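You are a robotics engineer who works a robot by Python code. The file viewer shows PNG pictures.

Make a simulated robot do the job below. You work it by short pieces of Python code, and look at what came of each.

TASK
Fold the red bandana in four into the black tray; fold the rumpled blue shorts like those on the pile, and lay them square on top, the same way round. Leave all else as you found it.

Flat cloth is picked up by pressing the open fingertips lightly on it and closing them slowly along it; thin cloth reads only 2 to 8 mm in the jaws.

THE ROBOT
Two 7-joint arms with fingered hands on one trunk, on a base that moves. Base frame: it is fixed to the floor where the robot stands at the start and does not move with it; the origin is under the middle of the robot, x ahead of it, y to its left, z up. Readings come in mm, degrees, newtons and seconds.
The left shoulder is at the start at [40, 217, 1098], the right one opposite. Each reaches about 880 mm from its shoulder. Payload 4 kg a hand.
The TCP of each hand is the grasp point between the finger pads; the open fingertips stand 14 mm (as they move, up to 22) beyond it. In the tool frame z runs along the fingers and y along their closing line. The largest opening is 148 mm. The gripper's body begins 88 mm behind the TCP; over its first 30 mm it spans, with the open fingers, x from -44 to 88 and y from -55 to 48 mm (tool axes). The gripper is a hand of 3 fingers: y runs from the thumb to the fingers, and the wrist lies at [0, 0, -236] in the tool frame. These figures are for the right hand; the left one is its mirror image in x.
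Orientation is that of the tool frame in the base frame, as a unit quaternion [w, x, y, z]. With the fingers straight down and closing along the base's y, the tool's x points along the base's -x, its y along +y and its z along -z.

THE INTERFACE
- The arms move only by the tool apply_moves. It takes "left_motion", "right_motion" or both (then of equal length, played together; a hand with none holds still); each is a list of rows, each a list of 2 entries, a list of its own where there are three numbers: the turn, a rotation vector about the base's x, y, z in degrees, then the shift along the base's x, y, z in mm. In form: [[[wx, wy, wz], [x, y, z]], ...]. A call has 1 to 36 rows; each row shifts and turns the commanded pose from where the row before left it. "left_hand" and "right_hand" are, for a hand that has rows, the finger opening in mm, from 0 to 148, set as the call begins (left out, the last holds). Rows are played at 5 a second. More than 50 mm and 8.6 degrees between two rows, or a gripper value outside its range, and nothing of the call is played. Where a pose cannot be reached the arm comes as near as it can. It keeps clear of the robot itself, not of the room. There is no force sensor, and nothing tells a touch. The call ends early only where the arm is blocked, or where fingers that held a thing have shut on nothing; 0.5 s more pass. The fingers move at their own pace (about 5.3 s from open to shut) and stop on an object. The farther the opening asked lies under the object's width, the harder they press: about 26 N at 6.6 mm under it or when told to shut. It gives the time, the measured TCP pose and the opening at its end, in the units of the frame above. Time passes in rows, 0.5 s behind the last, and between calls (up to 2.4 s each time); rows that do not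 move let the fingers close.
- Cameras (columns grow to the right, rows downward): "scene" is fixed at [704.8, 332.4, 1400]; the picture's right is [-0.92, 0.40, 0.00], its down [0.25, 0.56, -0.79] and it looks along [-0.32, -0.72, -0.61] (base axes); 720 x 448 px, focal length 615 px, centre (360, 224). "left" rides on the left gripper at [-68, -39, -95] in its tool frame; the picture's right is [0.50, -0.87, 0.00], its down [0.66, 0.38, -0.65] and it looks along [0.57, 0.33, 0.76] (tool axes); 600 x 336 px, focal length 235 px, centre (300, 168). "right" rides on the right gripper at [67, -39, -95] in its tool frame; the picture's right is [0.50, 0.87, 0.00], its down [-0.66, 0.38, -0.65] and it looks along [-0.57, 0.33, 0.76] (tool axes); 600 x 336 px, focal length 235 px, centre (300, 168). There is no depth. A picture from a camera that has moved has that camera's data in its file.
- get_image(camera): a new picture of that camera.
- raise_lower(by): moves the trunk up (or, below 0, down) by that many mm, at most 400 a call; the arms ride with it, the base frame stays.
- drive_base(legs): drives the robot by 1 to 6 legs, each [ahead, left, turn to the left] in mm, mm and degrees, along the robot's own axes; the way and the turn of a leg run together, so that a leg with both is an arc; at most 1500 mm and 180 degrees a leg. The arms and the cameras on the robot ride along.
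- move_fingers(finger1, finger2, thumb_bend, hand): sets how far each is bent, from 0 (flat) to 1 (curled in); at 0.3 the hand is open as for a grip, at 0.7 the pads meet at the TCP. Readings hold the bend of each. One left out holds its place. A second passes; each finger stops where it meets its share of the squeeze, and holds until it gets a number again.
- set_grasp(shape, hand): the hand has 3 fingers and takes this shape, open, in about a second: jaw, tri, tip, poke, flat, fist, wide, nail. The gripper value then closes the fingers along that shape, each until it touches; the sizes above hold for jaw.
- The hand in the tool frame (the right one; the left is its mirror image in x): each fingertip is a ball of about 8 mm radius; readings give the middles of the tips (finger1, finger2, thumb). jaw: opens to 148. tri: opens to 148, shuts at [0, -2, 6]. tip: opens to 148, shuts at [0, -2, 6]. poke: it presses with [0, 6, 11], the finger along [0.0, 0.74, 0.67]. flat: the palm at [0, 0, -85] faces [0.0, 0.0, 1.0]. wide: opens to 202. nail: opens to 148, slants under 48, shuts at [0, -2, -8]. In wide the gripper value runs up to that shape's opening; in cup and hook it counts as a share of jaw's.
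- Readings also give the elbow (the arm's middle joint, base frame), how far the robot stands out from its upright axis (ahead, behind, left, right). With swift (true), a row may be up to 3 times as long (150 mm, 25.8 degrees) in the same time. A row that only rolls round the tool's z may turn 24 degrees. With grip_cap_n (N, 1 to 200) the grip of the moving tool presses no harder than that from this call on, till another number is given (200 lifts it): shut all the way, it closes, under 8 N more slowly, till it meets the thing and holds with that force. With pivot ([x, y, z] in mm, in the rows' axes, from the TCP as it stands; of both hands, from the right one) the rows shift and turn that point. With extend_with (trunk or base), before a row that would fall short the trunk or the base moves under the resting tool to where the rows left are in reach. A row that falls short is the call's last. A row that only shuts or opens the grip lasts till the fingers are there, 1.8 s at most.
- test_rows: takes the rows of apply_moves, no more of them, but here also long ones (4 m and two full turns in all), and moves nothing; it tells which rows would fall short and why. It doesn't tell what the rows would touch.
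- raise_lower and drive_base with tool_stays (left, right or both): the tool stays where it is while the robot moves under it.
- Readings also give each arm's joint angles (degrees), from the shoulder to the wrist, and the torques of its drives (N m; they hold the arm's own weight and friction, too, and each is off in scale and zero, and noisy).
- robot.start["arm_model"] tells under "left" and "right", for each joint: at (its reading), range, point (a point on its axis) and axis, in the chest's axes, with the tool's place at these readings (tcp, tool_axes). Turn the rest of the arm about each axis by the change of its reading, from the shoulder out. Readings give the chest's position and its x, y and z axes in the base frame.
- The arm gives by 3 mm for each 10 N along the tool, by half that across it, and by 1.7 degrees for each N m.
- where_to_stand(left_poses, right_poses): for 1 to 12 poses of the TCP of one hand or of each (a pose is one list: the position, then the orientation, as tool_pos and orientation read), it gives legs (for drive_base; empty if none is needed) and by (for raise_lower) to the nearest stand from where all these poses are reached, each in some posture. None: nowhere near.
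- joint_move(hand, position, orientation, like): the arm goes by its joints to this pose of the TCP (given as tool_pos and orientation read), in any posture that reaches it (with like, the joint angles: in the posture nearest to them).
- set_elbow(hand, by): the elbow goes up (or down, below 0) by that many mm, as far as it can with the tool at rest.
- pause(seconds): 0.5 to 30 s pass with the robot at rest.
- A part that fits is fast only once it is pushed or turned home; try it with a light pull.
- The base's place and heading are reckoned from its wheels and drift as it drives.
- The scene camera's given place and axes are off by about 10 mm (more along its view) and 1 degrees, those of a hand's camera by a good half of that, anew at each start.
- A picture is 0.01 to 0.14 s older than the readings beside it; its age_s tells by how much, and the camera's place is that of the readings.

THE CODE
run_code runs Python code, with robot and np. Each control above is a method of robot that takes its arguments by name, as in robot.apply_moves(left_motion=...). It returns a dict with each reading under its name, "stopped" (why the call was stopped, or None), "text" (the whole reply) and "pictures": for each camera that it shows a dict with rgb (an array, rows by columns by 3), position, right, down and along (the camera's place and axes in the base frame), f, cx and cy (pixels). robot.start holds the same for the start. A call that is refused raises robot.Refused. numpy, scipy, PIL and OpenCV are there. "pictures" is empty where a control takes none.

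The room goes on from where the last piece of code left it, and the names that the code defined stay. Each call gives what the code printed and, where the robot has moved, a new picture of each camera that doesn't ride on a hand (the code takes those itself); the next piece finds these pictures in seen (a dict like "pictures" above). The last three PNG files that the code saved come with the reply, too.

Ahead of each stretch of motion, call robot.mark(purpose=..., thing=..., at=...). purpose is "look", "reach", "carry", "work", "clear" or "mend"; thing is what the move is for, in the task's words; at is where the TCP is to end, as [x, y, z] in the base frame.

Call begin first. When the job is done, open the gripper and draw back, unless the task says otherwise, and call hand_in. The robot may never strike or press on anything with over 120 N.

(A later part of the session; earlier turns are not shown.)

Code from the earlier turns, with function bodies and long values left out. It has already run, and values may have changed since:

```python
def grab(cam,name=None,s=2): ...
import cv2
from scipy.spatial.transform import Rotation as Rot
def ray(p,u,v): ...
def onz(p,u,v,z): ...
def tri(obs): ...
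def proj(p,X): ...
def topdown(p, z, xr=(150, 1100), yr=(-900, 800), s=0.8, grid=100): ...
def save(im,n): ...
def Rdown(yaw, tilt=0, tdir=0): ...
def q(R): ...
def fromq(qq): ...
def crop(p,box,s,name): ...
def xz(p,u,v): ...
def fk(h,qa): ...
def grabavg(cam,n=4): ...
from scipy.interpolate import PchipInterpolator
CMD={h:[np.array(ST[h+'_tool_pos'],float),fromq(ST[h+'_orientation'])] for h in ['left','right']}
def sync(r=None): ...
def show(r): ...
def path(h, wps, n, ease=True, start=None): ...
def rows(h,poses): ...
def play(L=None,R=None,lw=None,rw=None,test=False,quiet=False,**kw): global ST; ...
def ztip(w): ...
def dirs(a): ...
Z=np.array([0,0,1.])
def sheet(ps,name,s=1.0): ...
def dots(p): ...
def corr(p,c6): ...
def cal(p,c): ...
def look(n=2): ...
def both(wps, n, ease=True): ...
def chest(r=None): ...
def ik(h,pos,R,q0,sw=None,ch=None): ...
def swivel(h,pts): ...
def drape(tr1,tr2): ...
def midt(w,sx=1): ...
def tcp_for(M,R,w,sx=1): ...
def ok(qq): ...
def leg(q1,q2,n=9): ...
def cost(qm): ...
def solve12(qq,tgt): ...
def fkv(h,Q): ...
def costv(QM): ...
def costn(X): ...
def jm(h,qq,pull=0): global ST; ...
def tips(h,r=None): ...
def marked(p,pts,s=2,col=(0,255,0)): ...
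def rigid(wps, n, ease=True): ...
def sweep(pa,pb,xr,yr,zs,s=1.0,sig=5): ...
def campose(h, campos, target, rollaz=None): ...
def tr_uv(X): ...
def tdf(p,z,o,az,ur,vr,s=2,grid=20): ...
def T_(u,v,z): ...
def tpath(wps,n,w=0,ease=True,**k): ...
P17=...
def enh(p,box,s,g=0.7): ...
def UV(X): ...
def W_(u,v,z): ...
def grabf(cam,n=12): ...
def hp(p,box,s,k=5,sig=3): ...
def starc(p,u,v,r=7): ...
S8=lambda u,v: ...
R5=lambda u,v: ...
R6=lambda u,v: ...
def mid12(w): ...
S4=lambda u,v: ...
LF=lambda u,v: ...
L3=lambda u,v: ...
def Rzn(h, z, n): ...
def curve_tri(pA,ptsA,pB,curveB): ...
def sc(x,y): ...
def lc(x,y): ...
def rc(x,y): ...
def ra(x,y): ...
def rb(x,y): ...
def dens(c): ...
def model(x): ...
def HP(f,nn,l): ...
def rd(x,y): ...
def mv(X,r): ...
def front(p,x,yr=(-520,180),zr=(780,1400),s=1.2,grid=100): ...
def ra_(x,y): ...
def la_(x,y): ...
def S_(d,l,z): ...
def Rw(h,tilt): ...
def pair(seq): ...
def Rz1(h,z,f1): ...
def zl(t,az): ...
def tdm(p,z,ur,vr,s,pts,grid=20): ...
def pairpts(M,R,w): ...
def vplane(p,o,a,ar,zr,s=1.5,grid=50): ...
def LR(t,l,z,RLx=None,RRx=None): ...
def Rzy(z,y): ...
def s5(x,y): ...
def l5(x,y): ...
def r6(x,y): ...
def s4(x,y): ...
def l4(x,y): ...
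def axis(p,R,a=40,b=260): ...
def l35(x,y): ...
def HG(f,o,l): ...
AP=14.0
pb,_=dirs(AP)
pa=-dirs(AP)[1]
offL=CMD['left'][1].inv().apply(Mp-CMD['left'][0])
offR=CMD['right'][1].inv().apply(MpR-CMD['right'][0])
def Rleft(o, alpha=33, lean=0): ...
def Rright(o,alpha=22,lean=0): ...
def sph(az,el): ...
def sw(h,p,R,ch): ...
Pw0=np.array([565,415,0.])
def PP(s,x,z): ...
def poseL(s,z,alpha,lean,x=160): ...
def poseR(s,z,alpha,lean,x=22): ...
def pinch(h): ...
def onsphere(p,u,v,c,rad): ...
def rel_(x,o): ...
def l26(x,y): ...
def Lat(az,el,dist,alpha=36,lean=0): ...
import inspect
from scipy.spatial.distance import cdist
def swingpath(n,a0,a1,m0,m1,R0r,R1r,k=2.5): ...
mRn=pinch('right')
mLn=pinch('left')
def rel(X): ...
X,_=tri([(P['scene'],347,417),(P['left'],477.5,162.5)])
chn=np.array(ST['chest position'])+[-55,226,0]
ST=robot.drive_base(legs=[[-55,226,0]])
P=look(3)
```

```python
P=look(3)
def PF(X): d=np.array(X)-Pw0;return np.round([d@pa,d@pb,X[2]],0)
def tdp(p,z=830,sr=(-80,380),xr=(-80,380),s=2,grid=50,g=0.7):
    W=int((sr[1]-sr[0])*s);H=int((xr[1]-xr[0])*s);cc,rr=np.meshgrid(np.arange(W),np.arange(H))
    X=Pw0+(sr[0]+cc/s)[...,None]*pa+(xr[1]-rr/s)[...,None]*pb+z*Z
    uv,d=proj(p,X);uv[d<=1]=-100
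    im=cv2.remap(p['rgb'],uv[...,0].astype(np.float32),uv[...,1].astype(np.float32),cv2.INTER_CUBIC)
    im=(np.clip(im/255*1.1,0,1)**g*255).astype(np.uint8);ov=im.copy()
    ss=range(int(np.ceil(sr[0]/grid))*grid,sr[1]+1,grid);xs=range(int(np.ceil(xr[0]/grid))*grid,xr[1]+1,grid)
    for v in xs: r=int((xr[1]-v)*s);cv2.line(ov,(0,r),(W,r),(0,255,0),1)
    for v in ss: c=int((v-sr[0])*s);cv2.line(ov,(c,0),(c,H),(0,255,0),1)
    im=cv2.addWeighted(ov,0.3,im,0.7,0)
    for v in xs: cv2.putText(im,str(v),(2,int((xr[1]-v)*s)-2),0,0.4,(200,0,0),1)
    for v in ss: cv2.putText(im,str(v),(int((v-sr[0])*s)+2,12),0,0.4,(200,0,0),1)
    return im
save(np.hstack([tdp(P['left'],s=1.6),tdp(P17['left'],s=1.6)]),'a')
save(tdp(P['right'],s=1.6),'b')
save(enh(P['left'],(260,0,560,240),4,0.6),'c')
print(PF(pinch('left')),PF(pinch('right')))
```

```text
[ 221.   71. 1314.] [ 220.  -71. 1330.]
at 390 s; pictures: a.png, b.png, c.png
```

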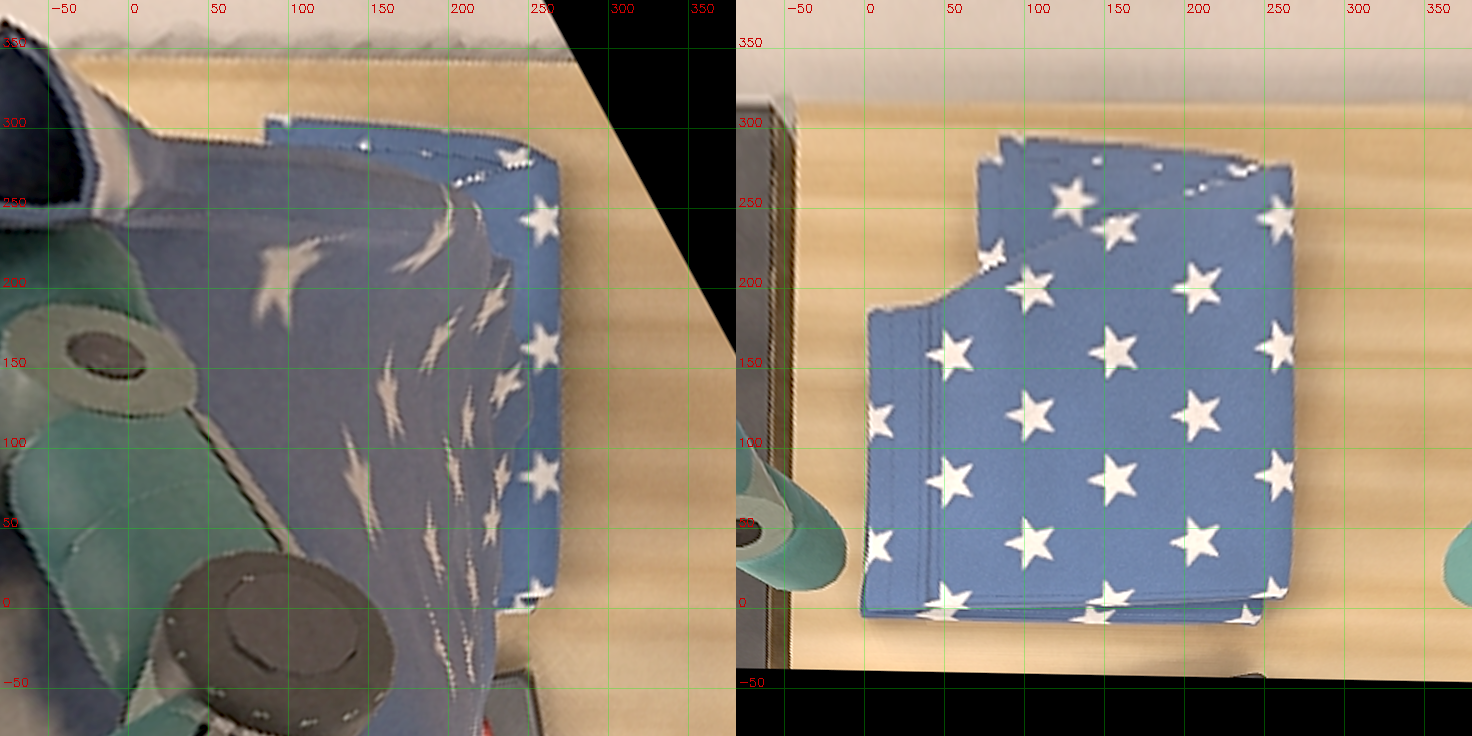

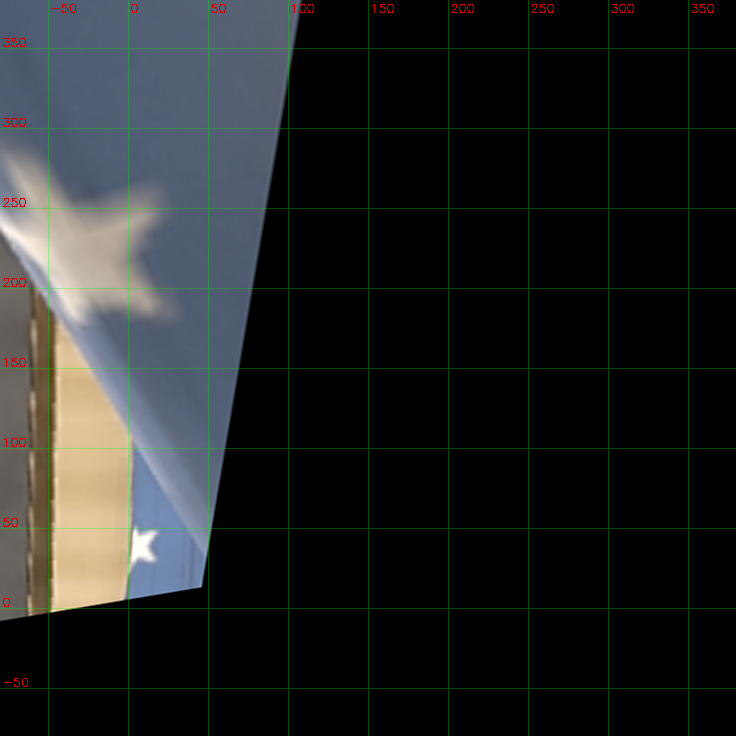

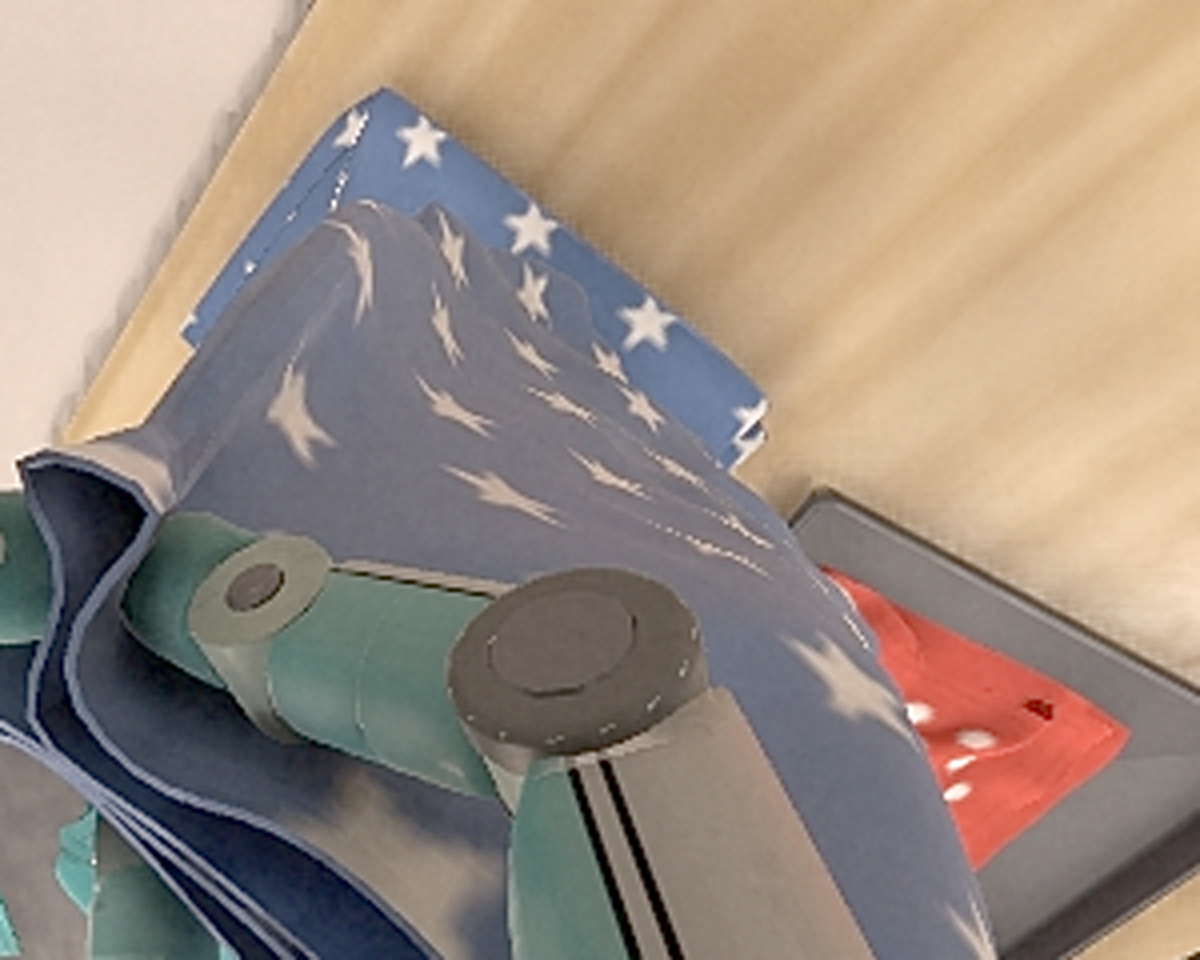

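```python
P=look(4)
save(enh(P['left'],(330,30,480,180),8,0.6),'a')
print(PF(P['left']['position']))
```

```text
[ 290.   46. 1417.]
at 390 s; pictures: a.png
```

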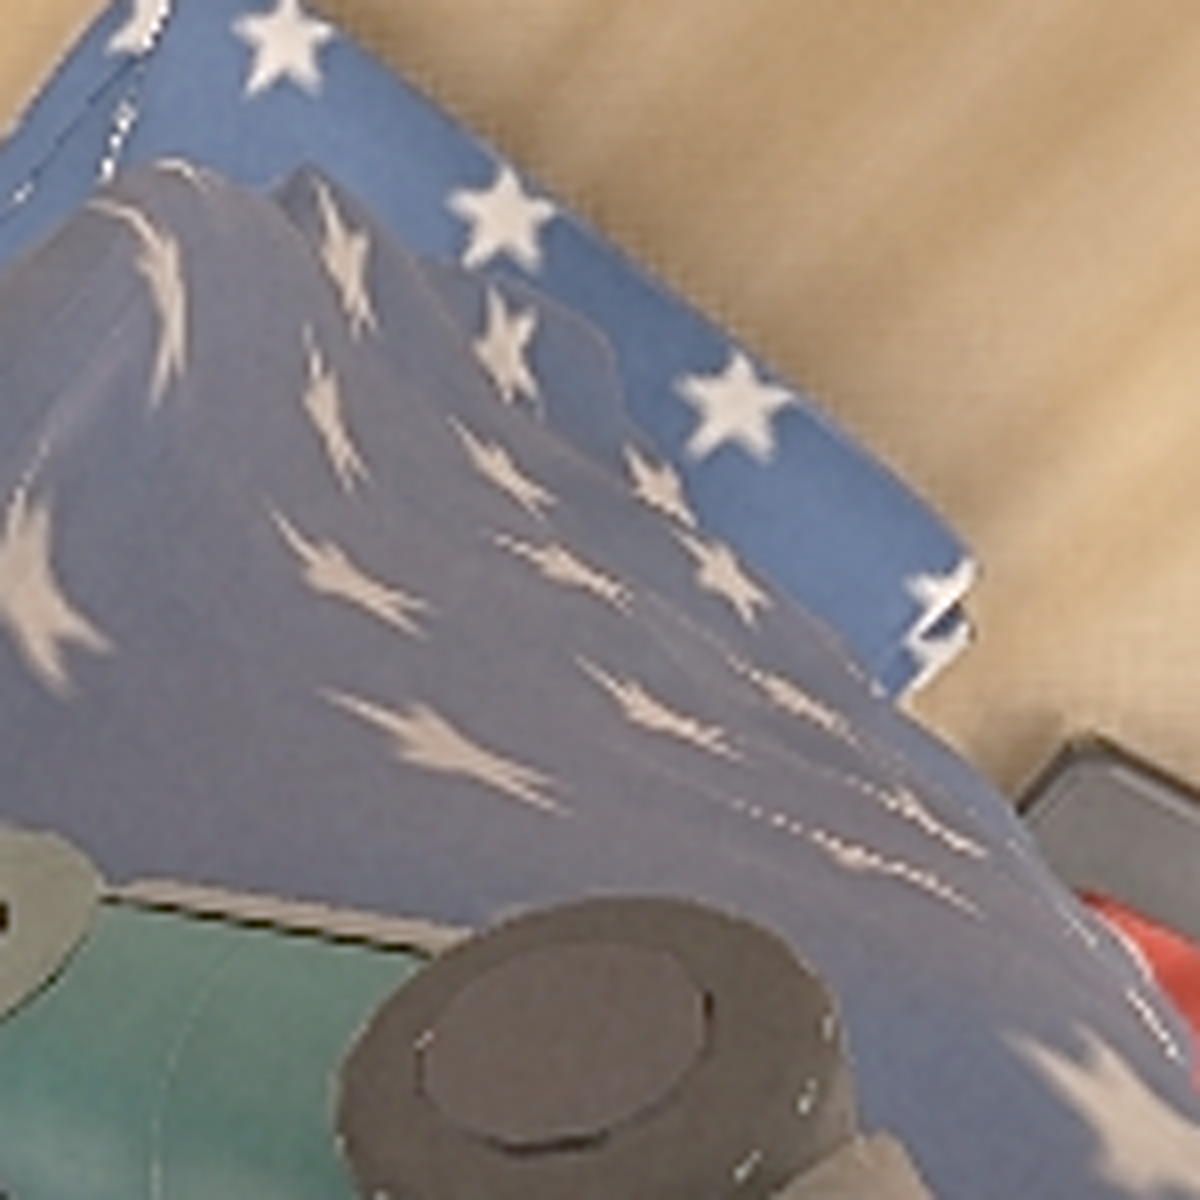

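```python
st={'A':(30,600,105,200),'B':(160,275,155,240),'C':(440,745,155,160),'D':(340,578,207,200),'E':(325,410,258,240),'F':(345,262,309,280),'G':(645,710,258,160),'H':(555,568,309,200),'I':(500,468,360,240),'J':(508,348,411,280),'K':(660,485,462,240),'L':(725,572,411,200),'M':(785,700,360,160),'N':(905,800,309,120),'O':(850,858,207,120),'corner':(608,340,468,290)}
mRn=pinch('right');XX={}
for k,(u,v,s,x) in st.items():
    z=mRn[2]-(s-22)*np.cos(np.radians(6))-(x-18)*np.sin(np.radians(6))
    X=onz(P['left'],330+u/8,30+v/8,z);XX[k]=X
    print(k,s,x,rel(X),'flat b',round((x-18)*np.cos(np.radians(6))-(s-22)*np.sin(np.radians(6))))
ks=list(st)
for i,a in enumerate(ks):
    for b in ks[i+1:]:
        d=np.hypot(st[a][2]-st[b][2],st[a][3]-st[b][3])
        if d<85: print(a,b,round(d),np.linalg.norm(XX[a]-XX[b]).round(),end=' | ')
```

```text
A 105 200 [   7.  167. -102.] flat b 172
B 155 240 [  30.  193. -155.] flat b 207
C 155 160 [  12.  129. -147.] flat b 127
D 207 200 [   6.  159. -203.] flat b 162
E 258 240 [  13.  188. -258.] flat b 196
F 309 280 [  27.  214. -313.] flat b 231
G 258 160 [  11.  114. -250.] flat b 117
H 309 200 [  11.  144. -304.] flat b 151
I 360 240 [  10.  171. -359.] flat b 185
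J 411 280 [  24.  195. -414.] flat b 220
K 462 240 [  17.  150. -461.] flat b 175
L 411 200 [  17.  122. -406.] flat b 140
M 360 160 [  12.   95. -351.] flat b 106
N 309 120 [  19.   71. -296.] flat b 71
O 207 120 [  23.   82. -195.] flat b 82
corner 468 290 [  34.  185. -472.] flat b 224
A B 64 64.0 | A C 64 60.0 | B C 80 68.0 | B D 66 63.0 | C D 66 64.0 | C O 66 68.0 | D E 65 62.0 | D G 65 65.0 | D O 80 79.0 | E F 65 62.0 | E G 80 74.0 | E H 65 64.0 | F H 80 72.0 | F I 65 66.0 | G H 65 63.0 | G N 65 64.0 | G O 65 65.0 | H I 65 61.0 | H M 65 68.0 | H N 80 74.0 | I J 65 61.0 | I L 65 68.0 | I M 80 76.0 | J K 65 65.0 | J L 80 73.0 | J corner 58 59.0 | K L 65 61.0 | K corner 50 41.0 | L M 65 61.0 | M N 65 60.0 |
at 390 s; pictures: none, as the robot has not moved
```

```python
def camof(h,p,R):
    c=P[h];R0=fromq(ST[h+'_orientation']);p0=np.array(ST[h+'_tool_pos']);D=R*R0.inv()
    q=dict(c);q['position']=p+D.apply(c['position']-p0)
    for k in ('right','down','along'): q[k]=D.apply(c[k])
    return q
def pair(s,x,z,yaw=0,tilt=0,aL=42,lL=0,aR=22,lR=0,d=143):
    o=sph(AP-yaw,tilt);m=PP(s,x,z);Rl_=Rleft(o,aL,lL);Rr_=Rright(o,aR,lR)
    return (m+d*o-Rl_.apply(offL),Rl_),(m-Rr_.apply(offR),Rr_)
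ch=ST['chest position']
for s,x,z in [(35,64,1310),(125,62,1258),(200,52,1180),(285,30,1085)]:
  for aR,lR in [(22,0),(30,0),(30,-15),(35,-25)]:
    a,b=pair(s,x,z,3,-6,42,lR,aR,lR);c=camof('right',*b);cl=camof('left',*a)
    print(s,z,aR,lR,'cam',PF(c['position']),[proj(c,PP(*q))[0].round() for q in [(70,30,830),(0,0,830),(150,30,830)]],'L',PF(cl['position']),round(sw('left',*a,ch)),round(sw('right',*b,ch)),cdist(axis(*a),axis(*b)).min().round())
```

```text
35 1310 22 0 cam [ 102.  -47. 1322.] [array([1002., -458.]), array([1025., -300.]), array([1257., -956.])] L [ 110.  178. 1398.] 663 638 133.0
35 1310 30 0 cam [ 103.  -45. 1337.] [array([ 746., -299.]), array([ 781., -199.]), array([ 815., -542.])] L [ 110.  178. 1398.] 663 660 127.0
35 1310 30 -15 cam [  96.  -42. 1355.] [array([671., -82.]), array([692., -12.]), array([ 712., -202.])] L [  82.  181. 1412.] 659 677 127.0
35 1310 35 -25 cam [  85.  -38. 1374.] [array([587.,  17.]), array([604.,  70.]), array([607., -58.])] L [  62.  183. 1417.] 655 706 123.0
125 1258 22 0 cam [ 192.  -49. 1270.] [array([ 820., -156.]), array([848., -58.]), array([ 919., -369.])] L [ 200.  176. 1346.] 659 575 133.0
125 1258 30 0 cam [ 193.  -47. 1285.] [array([ 675., -109.]), array([707., -37.]), array([ 710., -250.])] L [ 200.  176. 1346.] 659 597 127.0
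125 1258 30 -15 cam [ 186.  -44. 1303.] [array([621.,  29.]), array([641.,  88.]), array([649., -60.])] L [ 172.  179. 1360.] 649 612 127.0
125 1258 35 -25 cam [ 175.  -40. 1322.] [array([557.,  93.]), array([574., 142.]), array([574.,  29.])] L [ 152.  181. 1365.] 641 639 123.0
200 1180 22 0 cam [ 267.  -59. 1192.] [array([687.,  19.]), array([717.,  89.]), array([727., -95.])] L [ 275.  166. 1268.] 652 519 133.0
200 1180 30 0 cam [ 268.  -57. 1207.] [array([605.,  24.]), array([637.,  81.]), array([621., -67.])] L [ 275.  166. 1268.] 652 539 127.0
200 1180 30 -15 cam [ 261.  -54. 1225.] [array([566., 116.]), array([586., 168.]), array([583.,  47.])] L [ 247.  169. 1282.] 637 552 127.0
200 1180 35 -25 cam [ 250.  -50. 1244.] [array([519., 159.]), array([537., 207.]), array([532., 102.])] L [ 227.  171. 1287.] 627 577 123.0
285 1085 22 0 cam [ 352.  -81. 1097.] [array([571., 149.]), array([601., 199.]), array([580.,  88.])] L [ 360.  144. 1173.] 657 469 133.0
285 1085 30 0 cam [ 353.  -79. 1112.] [array([532., 140.]), array([562., 183.]), array([532.,  85.])] L [ 360.  144. 1173.] 657 485 127.0
285 1085 30 -15 cam [ 346.  -76. 1130.] [array([499., 201.]), array([519., 247.]), array([505., 151.])] L [ 332.  147. 1187.] 636 494 127.0
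285 1085 35 -25 cam [ 335.  -72. 1149.] [array([466., 233.]), array([484., 279.]), array([472., 185.])] L [ 312.  149. 1192.] 624 515 123.0
at 390 s; pictures: none, as the robot has not moved
```

```python
def lay(wps,n,start,ease=True):
    # wps: list of (t, params) ; params = s,x,z,yaw,tilt,aL,lL,aR,lR,d
    ts=[0]+[w[0] for w in wps];ps=np.array([start]+[w[1] for w in wps],float)
    f=PchipInterpolator(ts,ps,axis=0);s=np.arange(1,n+1)/n
    if ease: s=0.45*s+0.55*s*s*(3-2*s)
    out=[pair(*f(min(x,1))) for x in s]
    return [o[0] for o in out],[o[1] for o in out]
m=PF(pinch('right'));S0=[m[0],m[1],m[2],0,-6,42,0,22,0,143]
a,b=pair(*S0);print((a[0]-CMD['left'][0]).round(1),(b[0]-CMD['right'][0]).round(1))
W=[[35,60,1310,3,-5.5,49,-8,22,0,143],[125,58,1258,4,-5.5,48,-12,24,-5,143],[200,43,1180,3,-4,47,-15,27,-12,143],[285,20,1085,0,0,45,-20,30,-15,143],[150,18,985,0,0,43,-30,32,-10,143],[24,18,868,0,0,42,-40,33,0,143]]
for w in W:
    a,b=pair(*w);c=camof('right',*b)
    print(w[:3],round(sw('left',*a,ch)),round(sw('right',*b,ch)),cdist(axis(*a),axis(*b)).min().round(),[proj(c,PP(*q))[0].round() for q in [(70,30,830),(0,0,830)]])
L,R=lay([((i+1)/6,w) for i,w in enumerate(W)],36,S0,ease=False)
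play(L=L,R=R,test=True)
```

```text
[0.3 0.9 0.6] [-0.5  0.3  0.1]
[35, 60, 1310] 628 633 116.0 [array([1003., -458.]), array([1025., -299.])]
[125, 58, 1258] 623 582 117.0 [array([743., -77.]), array([771.,   4.])]
[200, 43, 1180] 606 528 117.0 [array([597., 102.]), array([618., 160.])]
[285, 20, 1085] 594 468 120.0 [array([503., 204.]), array([519., 251.])]
[150, 18, 985] 551 532 125.0 [array([459., 135.]), array([489., 202.])]
[24, 18, 868] 583 622 130.0 [array([298.,  45.]), array([384., 157.])]
left_motion 36 max step 60.2 2.5
right_motion 36 max step 60.7 2.0
right hand would fall short: row 4, 5, 6, 7, 8, 9, 33, 34, 35, 36 (row 4: the arm would meet the robot's body; short by 12.0 mm and 0.0 degrees; no clear posture reaches the last pose from here; it does with the base 71.0 mm ahead and 71.0 to the left; it does with the tool turned by [9.0, -2.0, 12.0] degrees about the base axes; with extend_with the robot looks for a place from which the rows are in reach)
left fingertips at the last pose, as now bent (base frame): [[739.0, 439.0, 879.0], [724.0, 434.0, 860.0], [730.0, 427.0, 877.0]]
right fingertips at the last pose, as now bent (base frame): [[583.0, 393.0, 859.0], [584.0, 405.0, 868.0], [591.0, 389.0, 870.0]]
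at 390 s; pictures: scene
```

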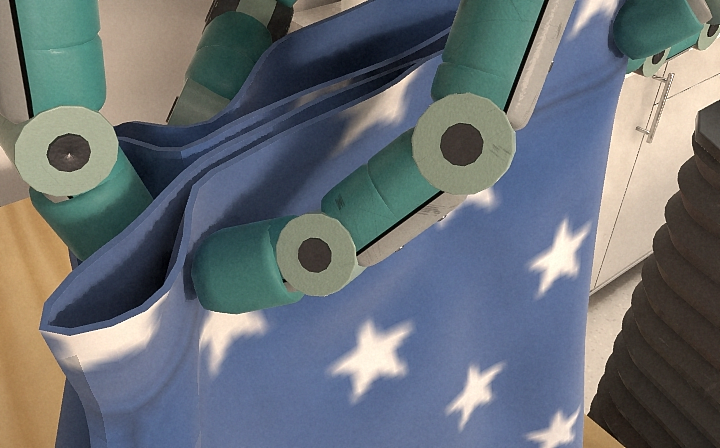

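```python
import re
def emul(L,R,base,dz=0,first=True):
    b0=np.array(ST['robot x, y, heading'],float)
    Rr=Rot.from_rotvec([0,0,np.radians(b0[2]-base[2])])
    def T(p,Rq): return Rr.apply(p-np.array([base[0],base[1],dz]))+np.array([b0[0],b0[1],0]),Rr*Rq
    LL=[T(*q) for q in L];RR=[T(*q) for q in R]
    r=robot.test_rows(left_motion=rows('left',LL),right_motion=rows('right',RR))
    return ' || '.join(l[:130] for l in r['text'].split('\n') if 'fingertips' not in l)
L,R=lay([((i+1)/6,w) for i,w in enumerate(W)],18,S0,ease=False)
for hd in (0,8,15):
  for v in (150,190,230):
    b=W_(22,v,0);print(hd,v,b[:2].round(),emul(L[2:],R[2:],[b[0],b[1],hd]))
print(ST['text'][-900:])
```

```text
0 150 [-11. 151.] right hand would fall short: row 16 (row 16: joint 2, 5 at its end (1 is at the shoulder); short by 36.0 mm and 3.0 degrees; anoth
0 190 [-20. 190.] every row is in reach
0 230 [-28. 229.] left hand would fall short: row 3, 4, 5, 6, 7, 8, 9, 10 (row 3: the arm is stretched; short by 21.0 mm and 1.0 degrees; another po || right hand would fall short: row 10, 11, 12, 13, 16 (row 10: joint 5 at its end (1 is at the shoulder); short by 12.0 mm and 0.0 d
8 150 [-11. 151.] left hand would fall short: row 1, 2, 3, 4, 5, 6, 7 (row 1: the arm would meet the other arm; short by 31.0 mm and 3.0 degrees; an || right hand would fall short: row 1, 2 (row 1: the arm would meet the other arm; short by 23.0 mm and 2.0 degrees; another posture 
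8 190 [-20. 190.] left hand would fall short: row 1, 2, 3, 4, 5, 6, 7, 8, 9, 10 (row 1: the arm is stretched; short by 37.0 mm and 4.0 degrees; anot || right hand would fall short: row 1, 10, 11, 12 (row 1: the arm would meet the other arm; short by 29.0 mm and 3.0 degrees; another
8 230 [-28. 229.] left hand would fall short: row 1, 2, 3, 4, 5, 6, 7, 8, 9, 10, 11, 12 (row 1: the arm is stretched; short by 51.0 mm and 6.0 degre || right hand would fall short: row 1, 10, 11, 12, 13, 14, 15, 16 (row 1: the arm would meet the other arm; short by 11.0 mm and 1.0 
15 150 [-11. 151.] left hand would fall short: row 1, 2, 3, 4, 5, 6, 7, 8, 9, 10, 11 (row 1: the arm is stretched; short by 63.0 mm and 9.0 degrees;  || right hand would fall short: row 1, 10, 11, 12 (row 1: the arm would meet the other arm; short by 35.0 mm and 5.0 degrees; another
15 190 [-20. 190.] left hand would fall short: row 1, 2, 3, 4, 5, 6, 7, 8, 9, 10, 11, 12 (row 1: the arm is stretched; short by 81.0 mm and 10.0 degr || right hand would fall short: row 10, 11, 12, 13, 14, 15, 16 (row 10: joint 3, 5 at its end (1 is at the shoulder); short by 26.0 m
15 230 [-28. 229.] left hand would fall short: row 1, 2, 3, 4, 5, 6, 7, 8, 9, 10, 11, 12, 13 (row 1: the arm is stretched; short by 99.0 mm and 10.0  || right hand would fall short: row 9, 10, 11, 12, 13, 14, 15, 16 (row 9: joint 3, 5 at its end (1 is at the shoulder); short by 5.0 
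0.66, 0.69]
left_fingertips: [[-9.6, 6.4, 4.4], [14.7, 6.0, 4.9], [0.4, -4.1, 2.7]]
left_joint angles: [128.1, 8.3, -111.9, 54.0, -109.7, 95.7, -93.2]
left_joint torques: [20.36, 0.74, 3.38, -4.28, -0.84, -0.65, 0.06]
left_elbow: [332.0, 345.0, 1444.0]
right_tool_pos: [544.4, 179.8, 1331.5]
right_orientation: [0.51, -0.323, 0.794, -0.071]
right_width: 0.0
right_shape: jaw
right_bend: [0.69, 0.69, 0.7]
right_fingertips: [[7.6, 4.6, 6.9], [-5.8, 10.1, 5.1], [-0.4, -6.6, 6.1]]
right_joint angles: [138.3, 8.9, -104.8, 105.7, -131.8, 77.2, 132.5]
right_joint torques: [11.76, 2.6, 4.36, -3.84, -1.03, -0.12, 0.1]
right_elbow: [286.0, -141.0, 1495.0]
trunk travel left (down, up): [-398.0, 108.0]
robot x, y, heading: [-2.3, 101.1, -0.1]
stands out: [720.0, 280.0, 320.0, 310.0]
chest position: [3.5, 103.1, 1227.0]
chest axes: [[1.0, -0.0019, -0.0052], [0.0019, 1.0, 0.0004], [0.0052, -0.0004, 1.0]]
at 390 s; pictures: scene
```

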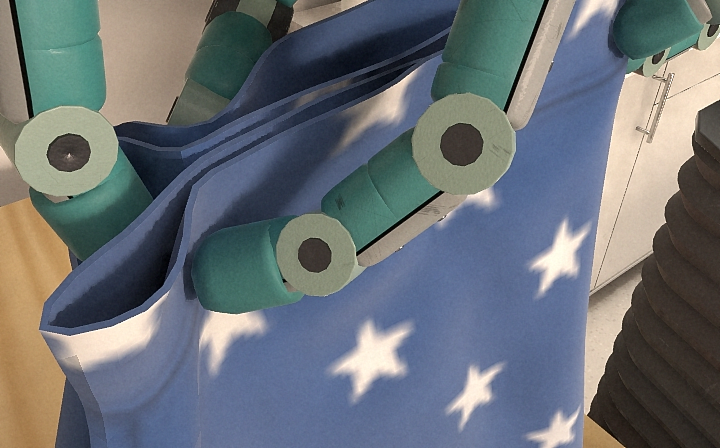

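```python
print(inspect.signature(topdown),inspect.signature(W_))
ims=[]
for c in ('left','right'):
    ims.append(tdf(P[c],795,(0,0),12.5,(0,1100),(0,1100),0.65,100))
save(np.hstack(ims),'a')
def mk(lRs,aRs,lLs=(-8,-12,-15,-20,-30,-40)):
    Wn=[list(w) for w in W]
    for w,l,a,ll in zip(Wn,lRs,aRs,lLs): w[8]=l;w[7]=a;w[6]=ll
    return Wn
for name,Wn in [('base',W),('A',mk((0,-5,-10,-10,0,10),(22,24,27,30,32,33))),('B',mk((0,-5,-12,-20,-20,-15),(22,24,27,30,32,33))),('C',mk((0,-5,-12,-15,-10,0),(22,22,22,22,22,24))),('D',mk((0,-5,-12,-15,-10,0),(22,26,30,35,40,42)))]:
    L,R=lay([((i+1)/6,w) for i,w in enumerate(Wn)],18,S0,ease=False)
    for v in (170,205):
        b=W_(22,v,0);print(name,v,emul(L[2:],R[2:],[b[0],b[1],0]))
```

```text
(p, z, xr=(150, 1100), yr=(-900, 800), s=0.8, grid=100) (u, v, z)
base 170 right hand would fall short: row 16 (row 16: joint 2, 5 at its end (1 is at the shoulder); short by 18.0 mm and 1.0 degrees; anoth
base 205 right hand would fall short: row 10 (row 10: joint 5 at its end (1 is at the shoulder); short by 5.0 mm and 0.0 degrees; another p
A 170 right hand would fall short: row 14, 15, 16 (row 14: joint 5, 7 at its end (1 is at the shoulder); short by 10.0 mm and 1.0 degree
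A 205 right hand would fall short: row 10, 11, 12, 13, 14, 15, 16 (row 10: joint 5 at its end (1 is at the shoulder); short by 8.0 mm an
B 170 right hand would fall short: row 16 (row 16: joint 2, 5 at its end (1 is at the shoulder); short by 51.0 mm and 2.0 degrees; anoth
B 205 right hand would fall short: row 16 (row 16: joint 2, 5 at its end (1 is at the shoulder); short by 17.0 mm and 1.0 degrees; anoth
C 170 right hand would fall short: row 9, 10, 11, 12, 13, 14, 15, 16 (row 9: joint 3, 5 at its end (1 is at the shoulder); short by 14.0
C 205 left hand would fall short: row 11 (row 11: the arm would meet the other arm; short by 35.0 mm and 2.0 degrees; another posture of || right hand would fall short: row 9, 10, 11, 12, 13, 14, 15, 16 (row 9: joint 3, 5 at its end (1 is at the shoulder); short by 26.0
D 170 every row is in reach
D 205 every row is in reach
at 390 s; pictures: scene, a.png
```

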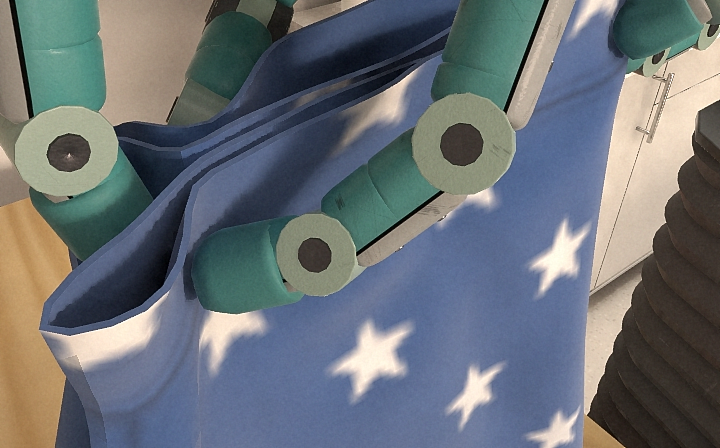

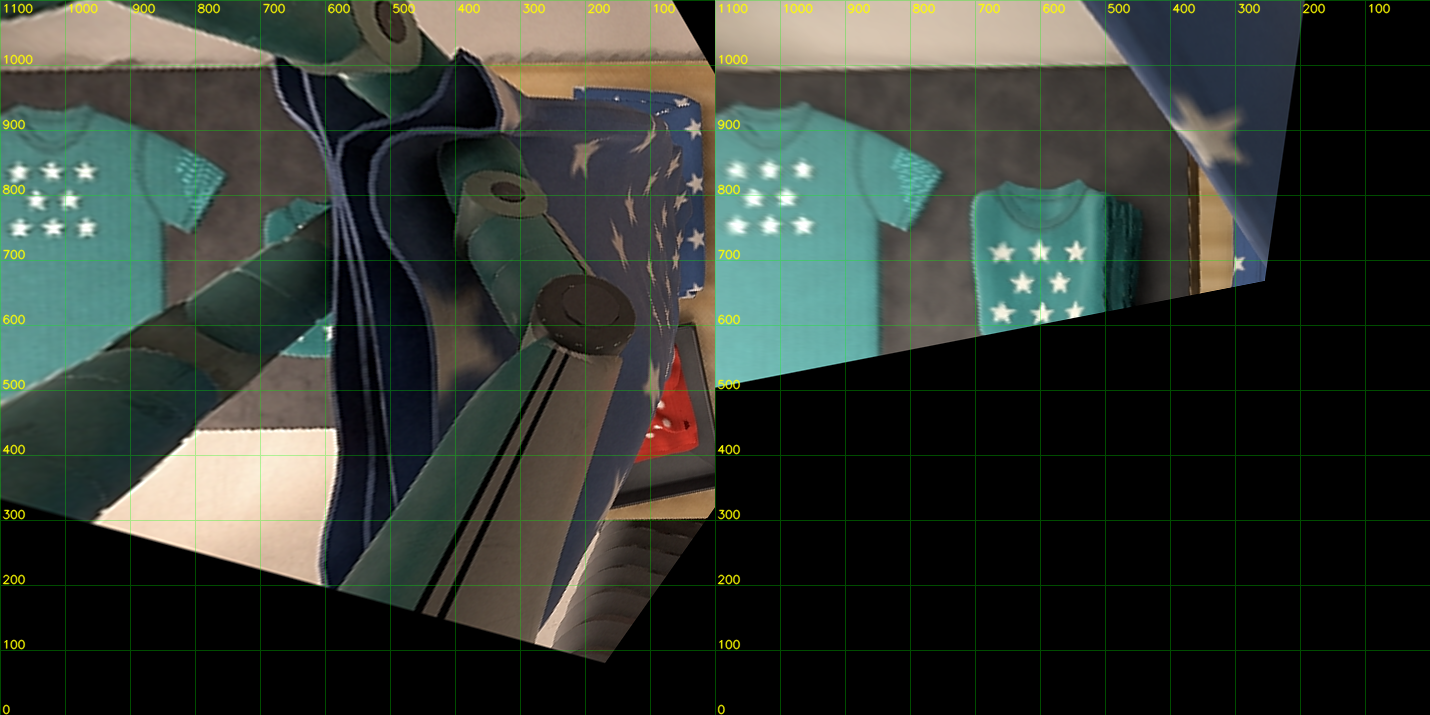

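```python
robot.mark(purpose='carry',thing='blue shorts',at=[672,305,1321])
ST=robot.drive_base(legs=[[-18,92,0]]);sync();show(ST)
ch=ST['chest position']
m=PF(pinch('right'));print(m,PF(pinch('left')))
d=pinch('right')-Pw0;S0=[d@pa,d@pb,pinch('right')[2],-ST['robot x, y, heading'][2],-6,42,0,22,0,143]
a,b=pair(*S0);print((a[0]-CMD['left'][0]).round(1),(b[0]-CMD['right'][0]).round(1))
W=[[35,60,1310,3,-5.5,49,-8,22,0,143],[125,58,1258,4,-5.5,48,-12,26,-5,143],[200,43,1180,3,-4,47,-15,30,-12,143],[285,20,1085,0,0,45,-20,34,-15,143],[150,18,985,0,0,43,-30,37,-10,143],[24,18,868,0,0,42,-40,38,0,143]]
L,R=lay([((i+1)/6,w) for i,w in enumerate(W)],36,S0,ease=False)
play(L=L,R=R,test=True)
for w in W:
    a,b=pair(*w);print(w[:3],round(sw('left',*a,ch)),round(sw('right',*b,ch)),cdist(axis(*a),axis(*b)).min().round())
```

```text
t 392.5 stopped None base [-20.8, 199.7, -0.1] chest [-14.5, 194.3, 1227.0]
left [671.5, 304.7, 1320.3] err [0. 0. 0.] rot [0. 0. 0.] w 0.8 [0.68, 0.66, 0.69] tips [[-9.6, 6.4, 4.4], [14.7, 6.0, 4.9], [0.4, -4.1, 2.7]]
   q [128.1, 8.4, -111.9, 54.3, -109.8, 95.6, -93.0] tau [20.43, 1.29, 3.39, -4.36, -0.87, -0.65, 0.05] elb [314.0, 438.0, 1444.0]
right [526.7, 271.0, 1331.6] err [0. 0. 0.] rot [0. 0. 0.] w 0.0 [0.69, 0.69, 0.7] tips [[7.6, 4.6, 6.9], [-5.8, 10.1, 5.1], [-0.4, -6.6, 6.1]]
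   q [138.2, 8.9, -104.8, 105.7, -131.8, 77.2, 132.5] tau [11.86, 1.61, 4.32, -3.9, -1.05, -0.09, 0.09] elb [268.0, -49.0, 1495.0]
[ 128.  -66. 1330.] [ 128.   75. 1314.]
[1.4 0.5 1.2] [-0.  0. -0.]
left_motion 36 max step 42.2 2.5
right_motion 36 max step 42.1 2.0
every row is in reach
left fingertips at the last pose, as now bent (base frame): [[739.0, 440.0, 879.0], [724.0, 435.0, 860.0], [730.0, 428.0, 877.0]]
right fingertips at the last pose, as now bent (base frame): [[582.0, 395.0, 859.0], [584.0, 407.0, 868.0], [591.0, 390.0, 870.0]]
[35, 60, 1310] 638 582 116.0
[125, 58, 1258] 645 545 115.0
[200, 43, 1180] 638 501 115.0
[285, 20, 1085] 638 455 117.0
[150, 18, 985] 571 498 121.0
[24, 18, 868] 577 573 127.0
at 393 s; pictures: scene
```

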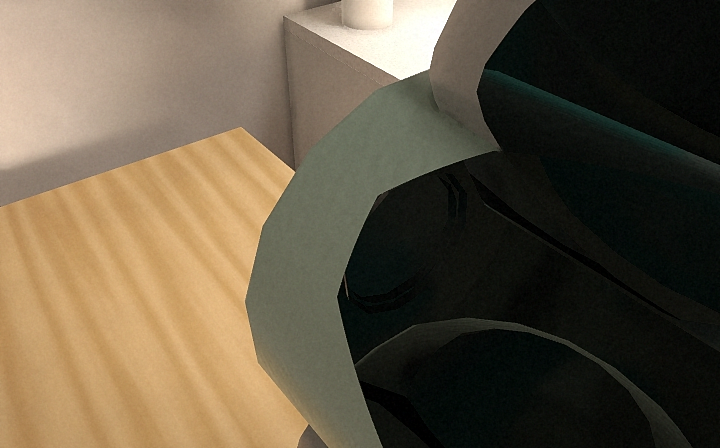

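```python
W0=[35,60,1312,3,-5.5,49,-8,22,0,143]
L,R=lay([(1,W0)],12,S0)
robot.mark(purpose='carry',thing='blue shorts',at=list(L[-1][0].round()))
play(L=L,R=R);S0=W0
P=look(1)
```

```text
t 396.1 stopped None base [-20.9, 199.9, -0.1] chest [-14.3, 197.8, 1227.0]
left [773.5, 423.0, 1305.8] err [0.5 4.  0.4] rot [-0.   0.2  0.1] w 0.8 [0.68, 0.66, 0.69] tips [[-9.6, 6.4, 4.4], [14.7, 6.0, 4.9], [0.4, -4.1, 2.7]]
   q [117.1, 12.9, -106.1, 31.4, -106.6, 78.6, -108.1] tau [21.85, -1.81, 2.84, -3.23, -0.49, -1.17, -0.03] elb [345.0, 466.0, 1386.0]
right [626.3, 394.9, 1313.4] err [ 0.2  3.4 -0.1] rot [-0.1  0.1  0.2] w 0.0 [0.69, 0.69, 0.7] tips [[7.6, 4.6, 6.9], [-5.8, 10.1, 5.1], [-0.4, -6.6, 6.1]]
   q [126.3, -14.0, -106.0, 64.4, -129.0, 72.6, 119.4] tau [13.93, 4.4, 3.66, -3.91, -0.92, -0.36, 0.05] elb [304.0, 95.0, 1427.0]
at 397 s; pictures: scene
```

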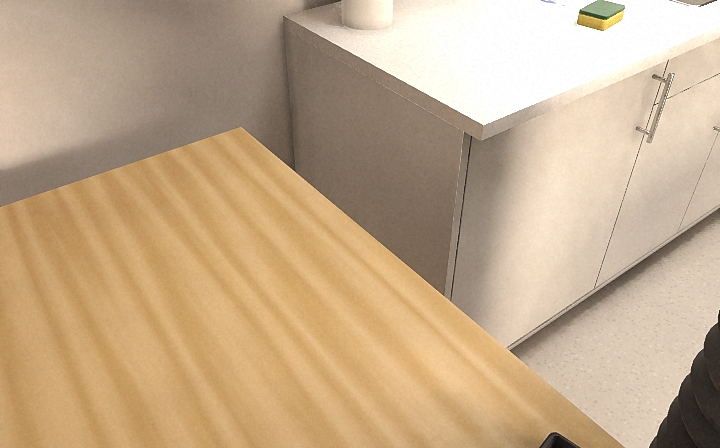

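```python
P=look(3)
save(np.vstack([enh(P['left'],(0,0,600,336),2,0.6),enh(P['right'],(0,0,600,336),2,0.6)]),'a')
save(tdp(P['left'],s=2),'b')
print(PF(pinch('left')),PF(pinch('right')),PF(P['left']['position']))
```

```text
[  39.  204. 1299.] [  32.   61. 1312.] [  93.  165. 1406.]
at 400 s; pictures: a.png, b.png
```

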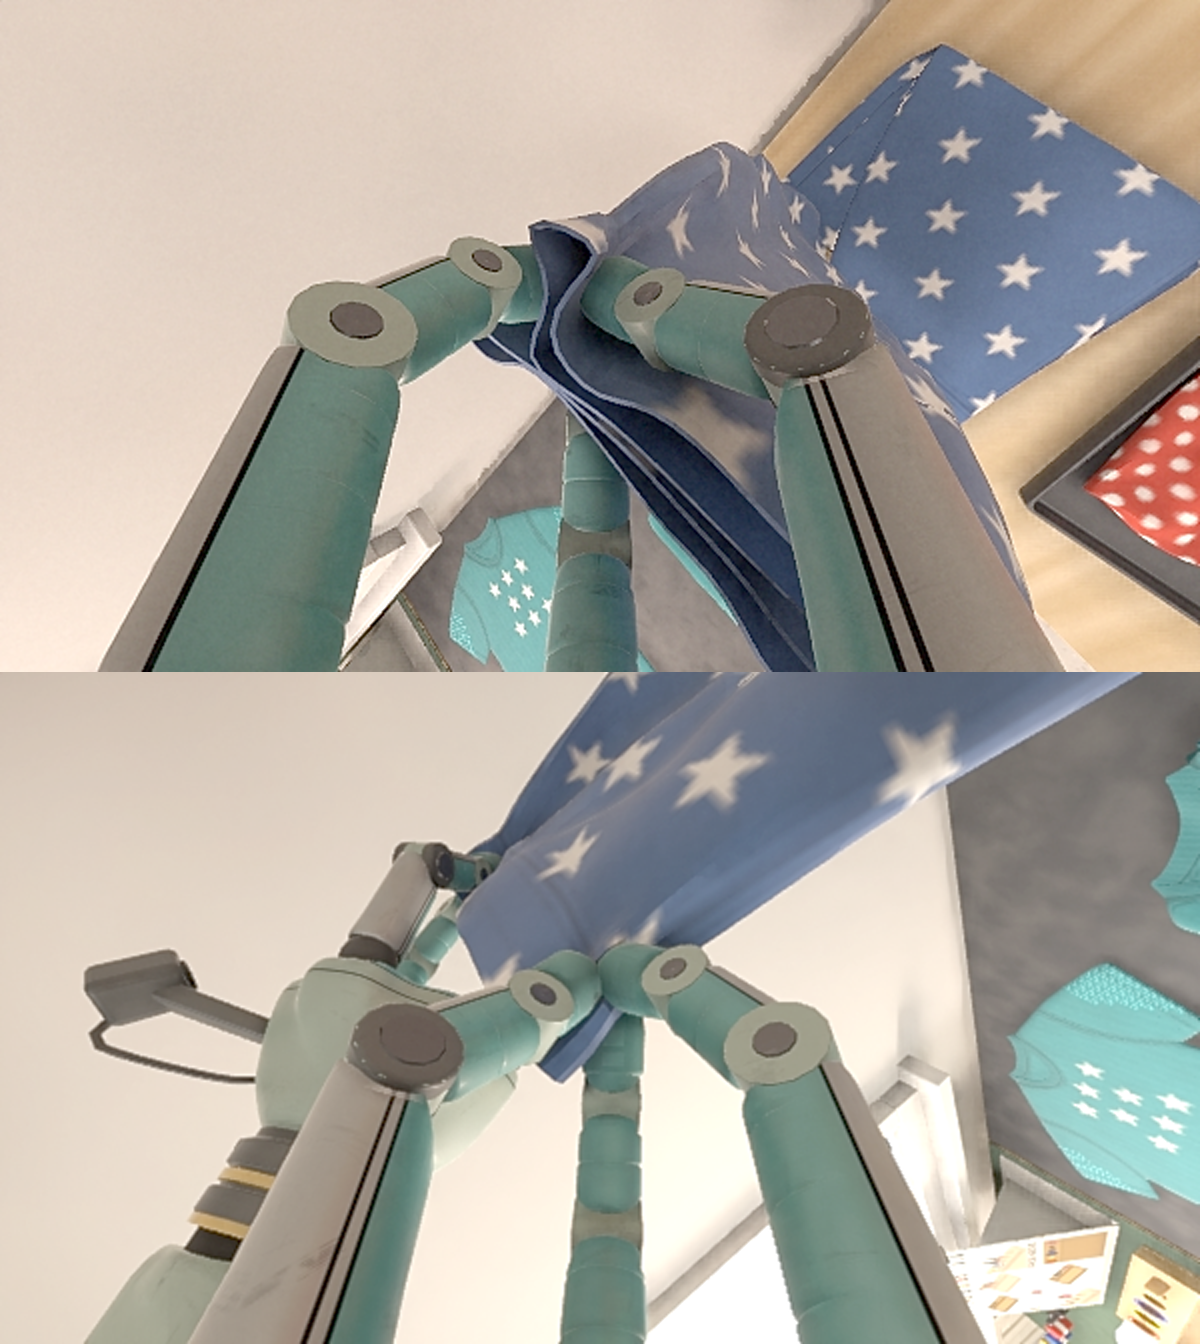

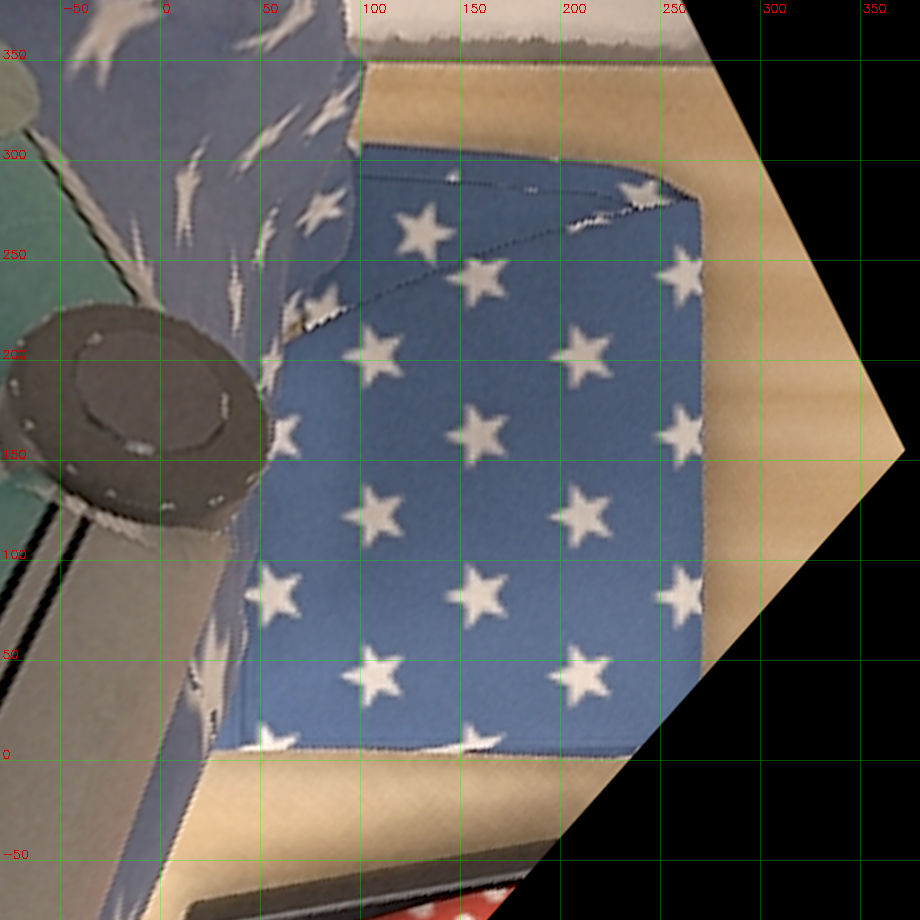

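```python
A=[28,60,1295,-3.5,-5.5,49,-8,22,0,143];B=[66,60,1276,6,-5.5,49,-8,24,-4,143];C=[112,57,1256,5.5,-5.5,49,-8,27,-10,143]
L,R=lay([(0.25,A),(0.62,B),(1,C)],18,S0)
r=play(L=L,R=R,test=True)
print([round(sw('left',p_,R_,ch)) for p_,R_ in L])
if 'fall short' not in r['text']:
    robot.mark(purpose='work',thing='blue shorts',at=list(L[-1][0].round()))
    play(L=L,R=R);S0=C
    P=look(3)
    save(np.vstack([enh(P['left'],(0,0,600,336),2,0.6),enh(P['right'],(0,0,600,336),2,0.6)]),'a')
    save(tdp(P['left'],s=2),'b')
    print(PF(pinch('left')),PF(pinch('right')),PF(P['left']['position']))
```

```text
left_motion 18 max step 16.3 2.6
right_motion 18 max step 9.9 2.8
every row is in reach
left fingertips at the last pose, as now bent (base frame): [[801.0, 343.0, 1254.0], [785.0, 350.0, 1237.0], [791.0, 335.0, 1247.0]]
right fingertips at the last pose, as now bent (base frame): [[643.0, 317.0, 1247.0], [644.0, 331.0, 1254.0], [649.0, 314.0, 1260.0]]
[637, 636, 634, 632, 630, 629, 629, 630, 632, 634, 635, 636, 636, 637, 638, 639, 639, 640]
t 404.3 stopped None base [-20.9, 199.9, -0.1] chest [-14.2, 197.0, 1226.9]
left [790.9, 340.3, 1249.1] err [ 1.3  2.9 -0.3] rot [ 0.   0.3 -0. ] w 0.8 [0.68, 0.66, 0.69] tips [[-9.6, 6.4, 4.4], [14.7, 6.0, 4.9], [0.4, -4.1, 2.7]]
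   q [111.6, 6.1, -105.5, 30.8, -107.6, 73.0, -100.9] tau [22.68, -0.46, 2.73, -3.54, -0.54, -1.1, -0.02] elb [363.0, 422.0, 1355.0]
right [642.3, 320.1, 1258.7] err [0.5 3.4 0.2] rot [-0.1 -0.2 -0.2] w 0.0 [0.69, 0.69, 0.7] tips [[7.6, 4.6, 6.9], [-7.0, 10.1, 4.5], [-0.4, -6.6, 6.1]]
   q [125.9, -8.3, -113.5, 73.5, -128.3, 74.4, 116.1] tau [14.26, 4.01, 3.55, -3.36, -0.83, -0.06, 0.08] elb [315.0, 59.0, 1427.0]
[ 123.  201. 1242.] [ 109.   58. 1256.] [ 176.  159. 1350.]
at 405 s; pictures: scene, a.png, b.png
```

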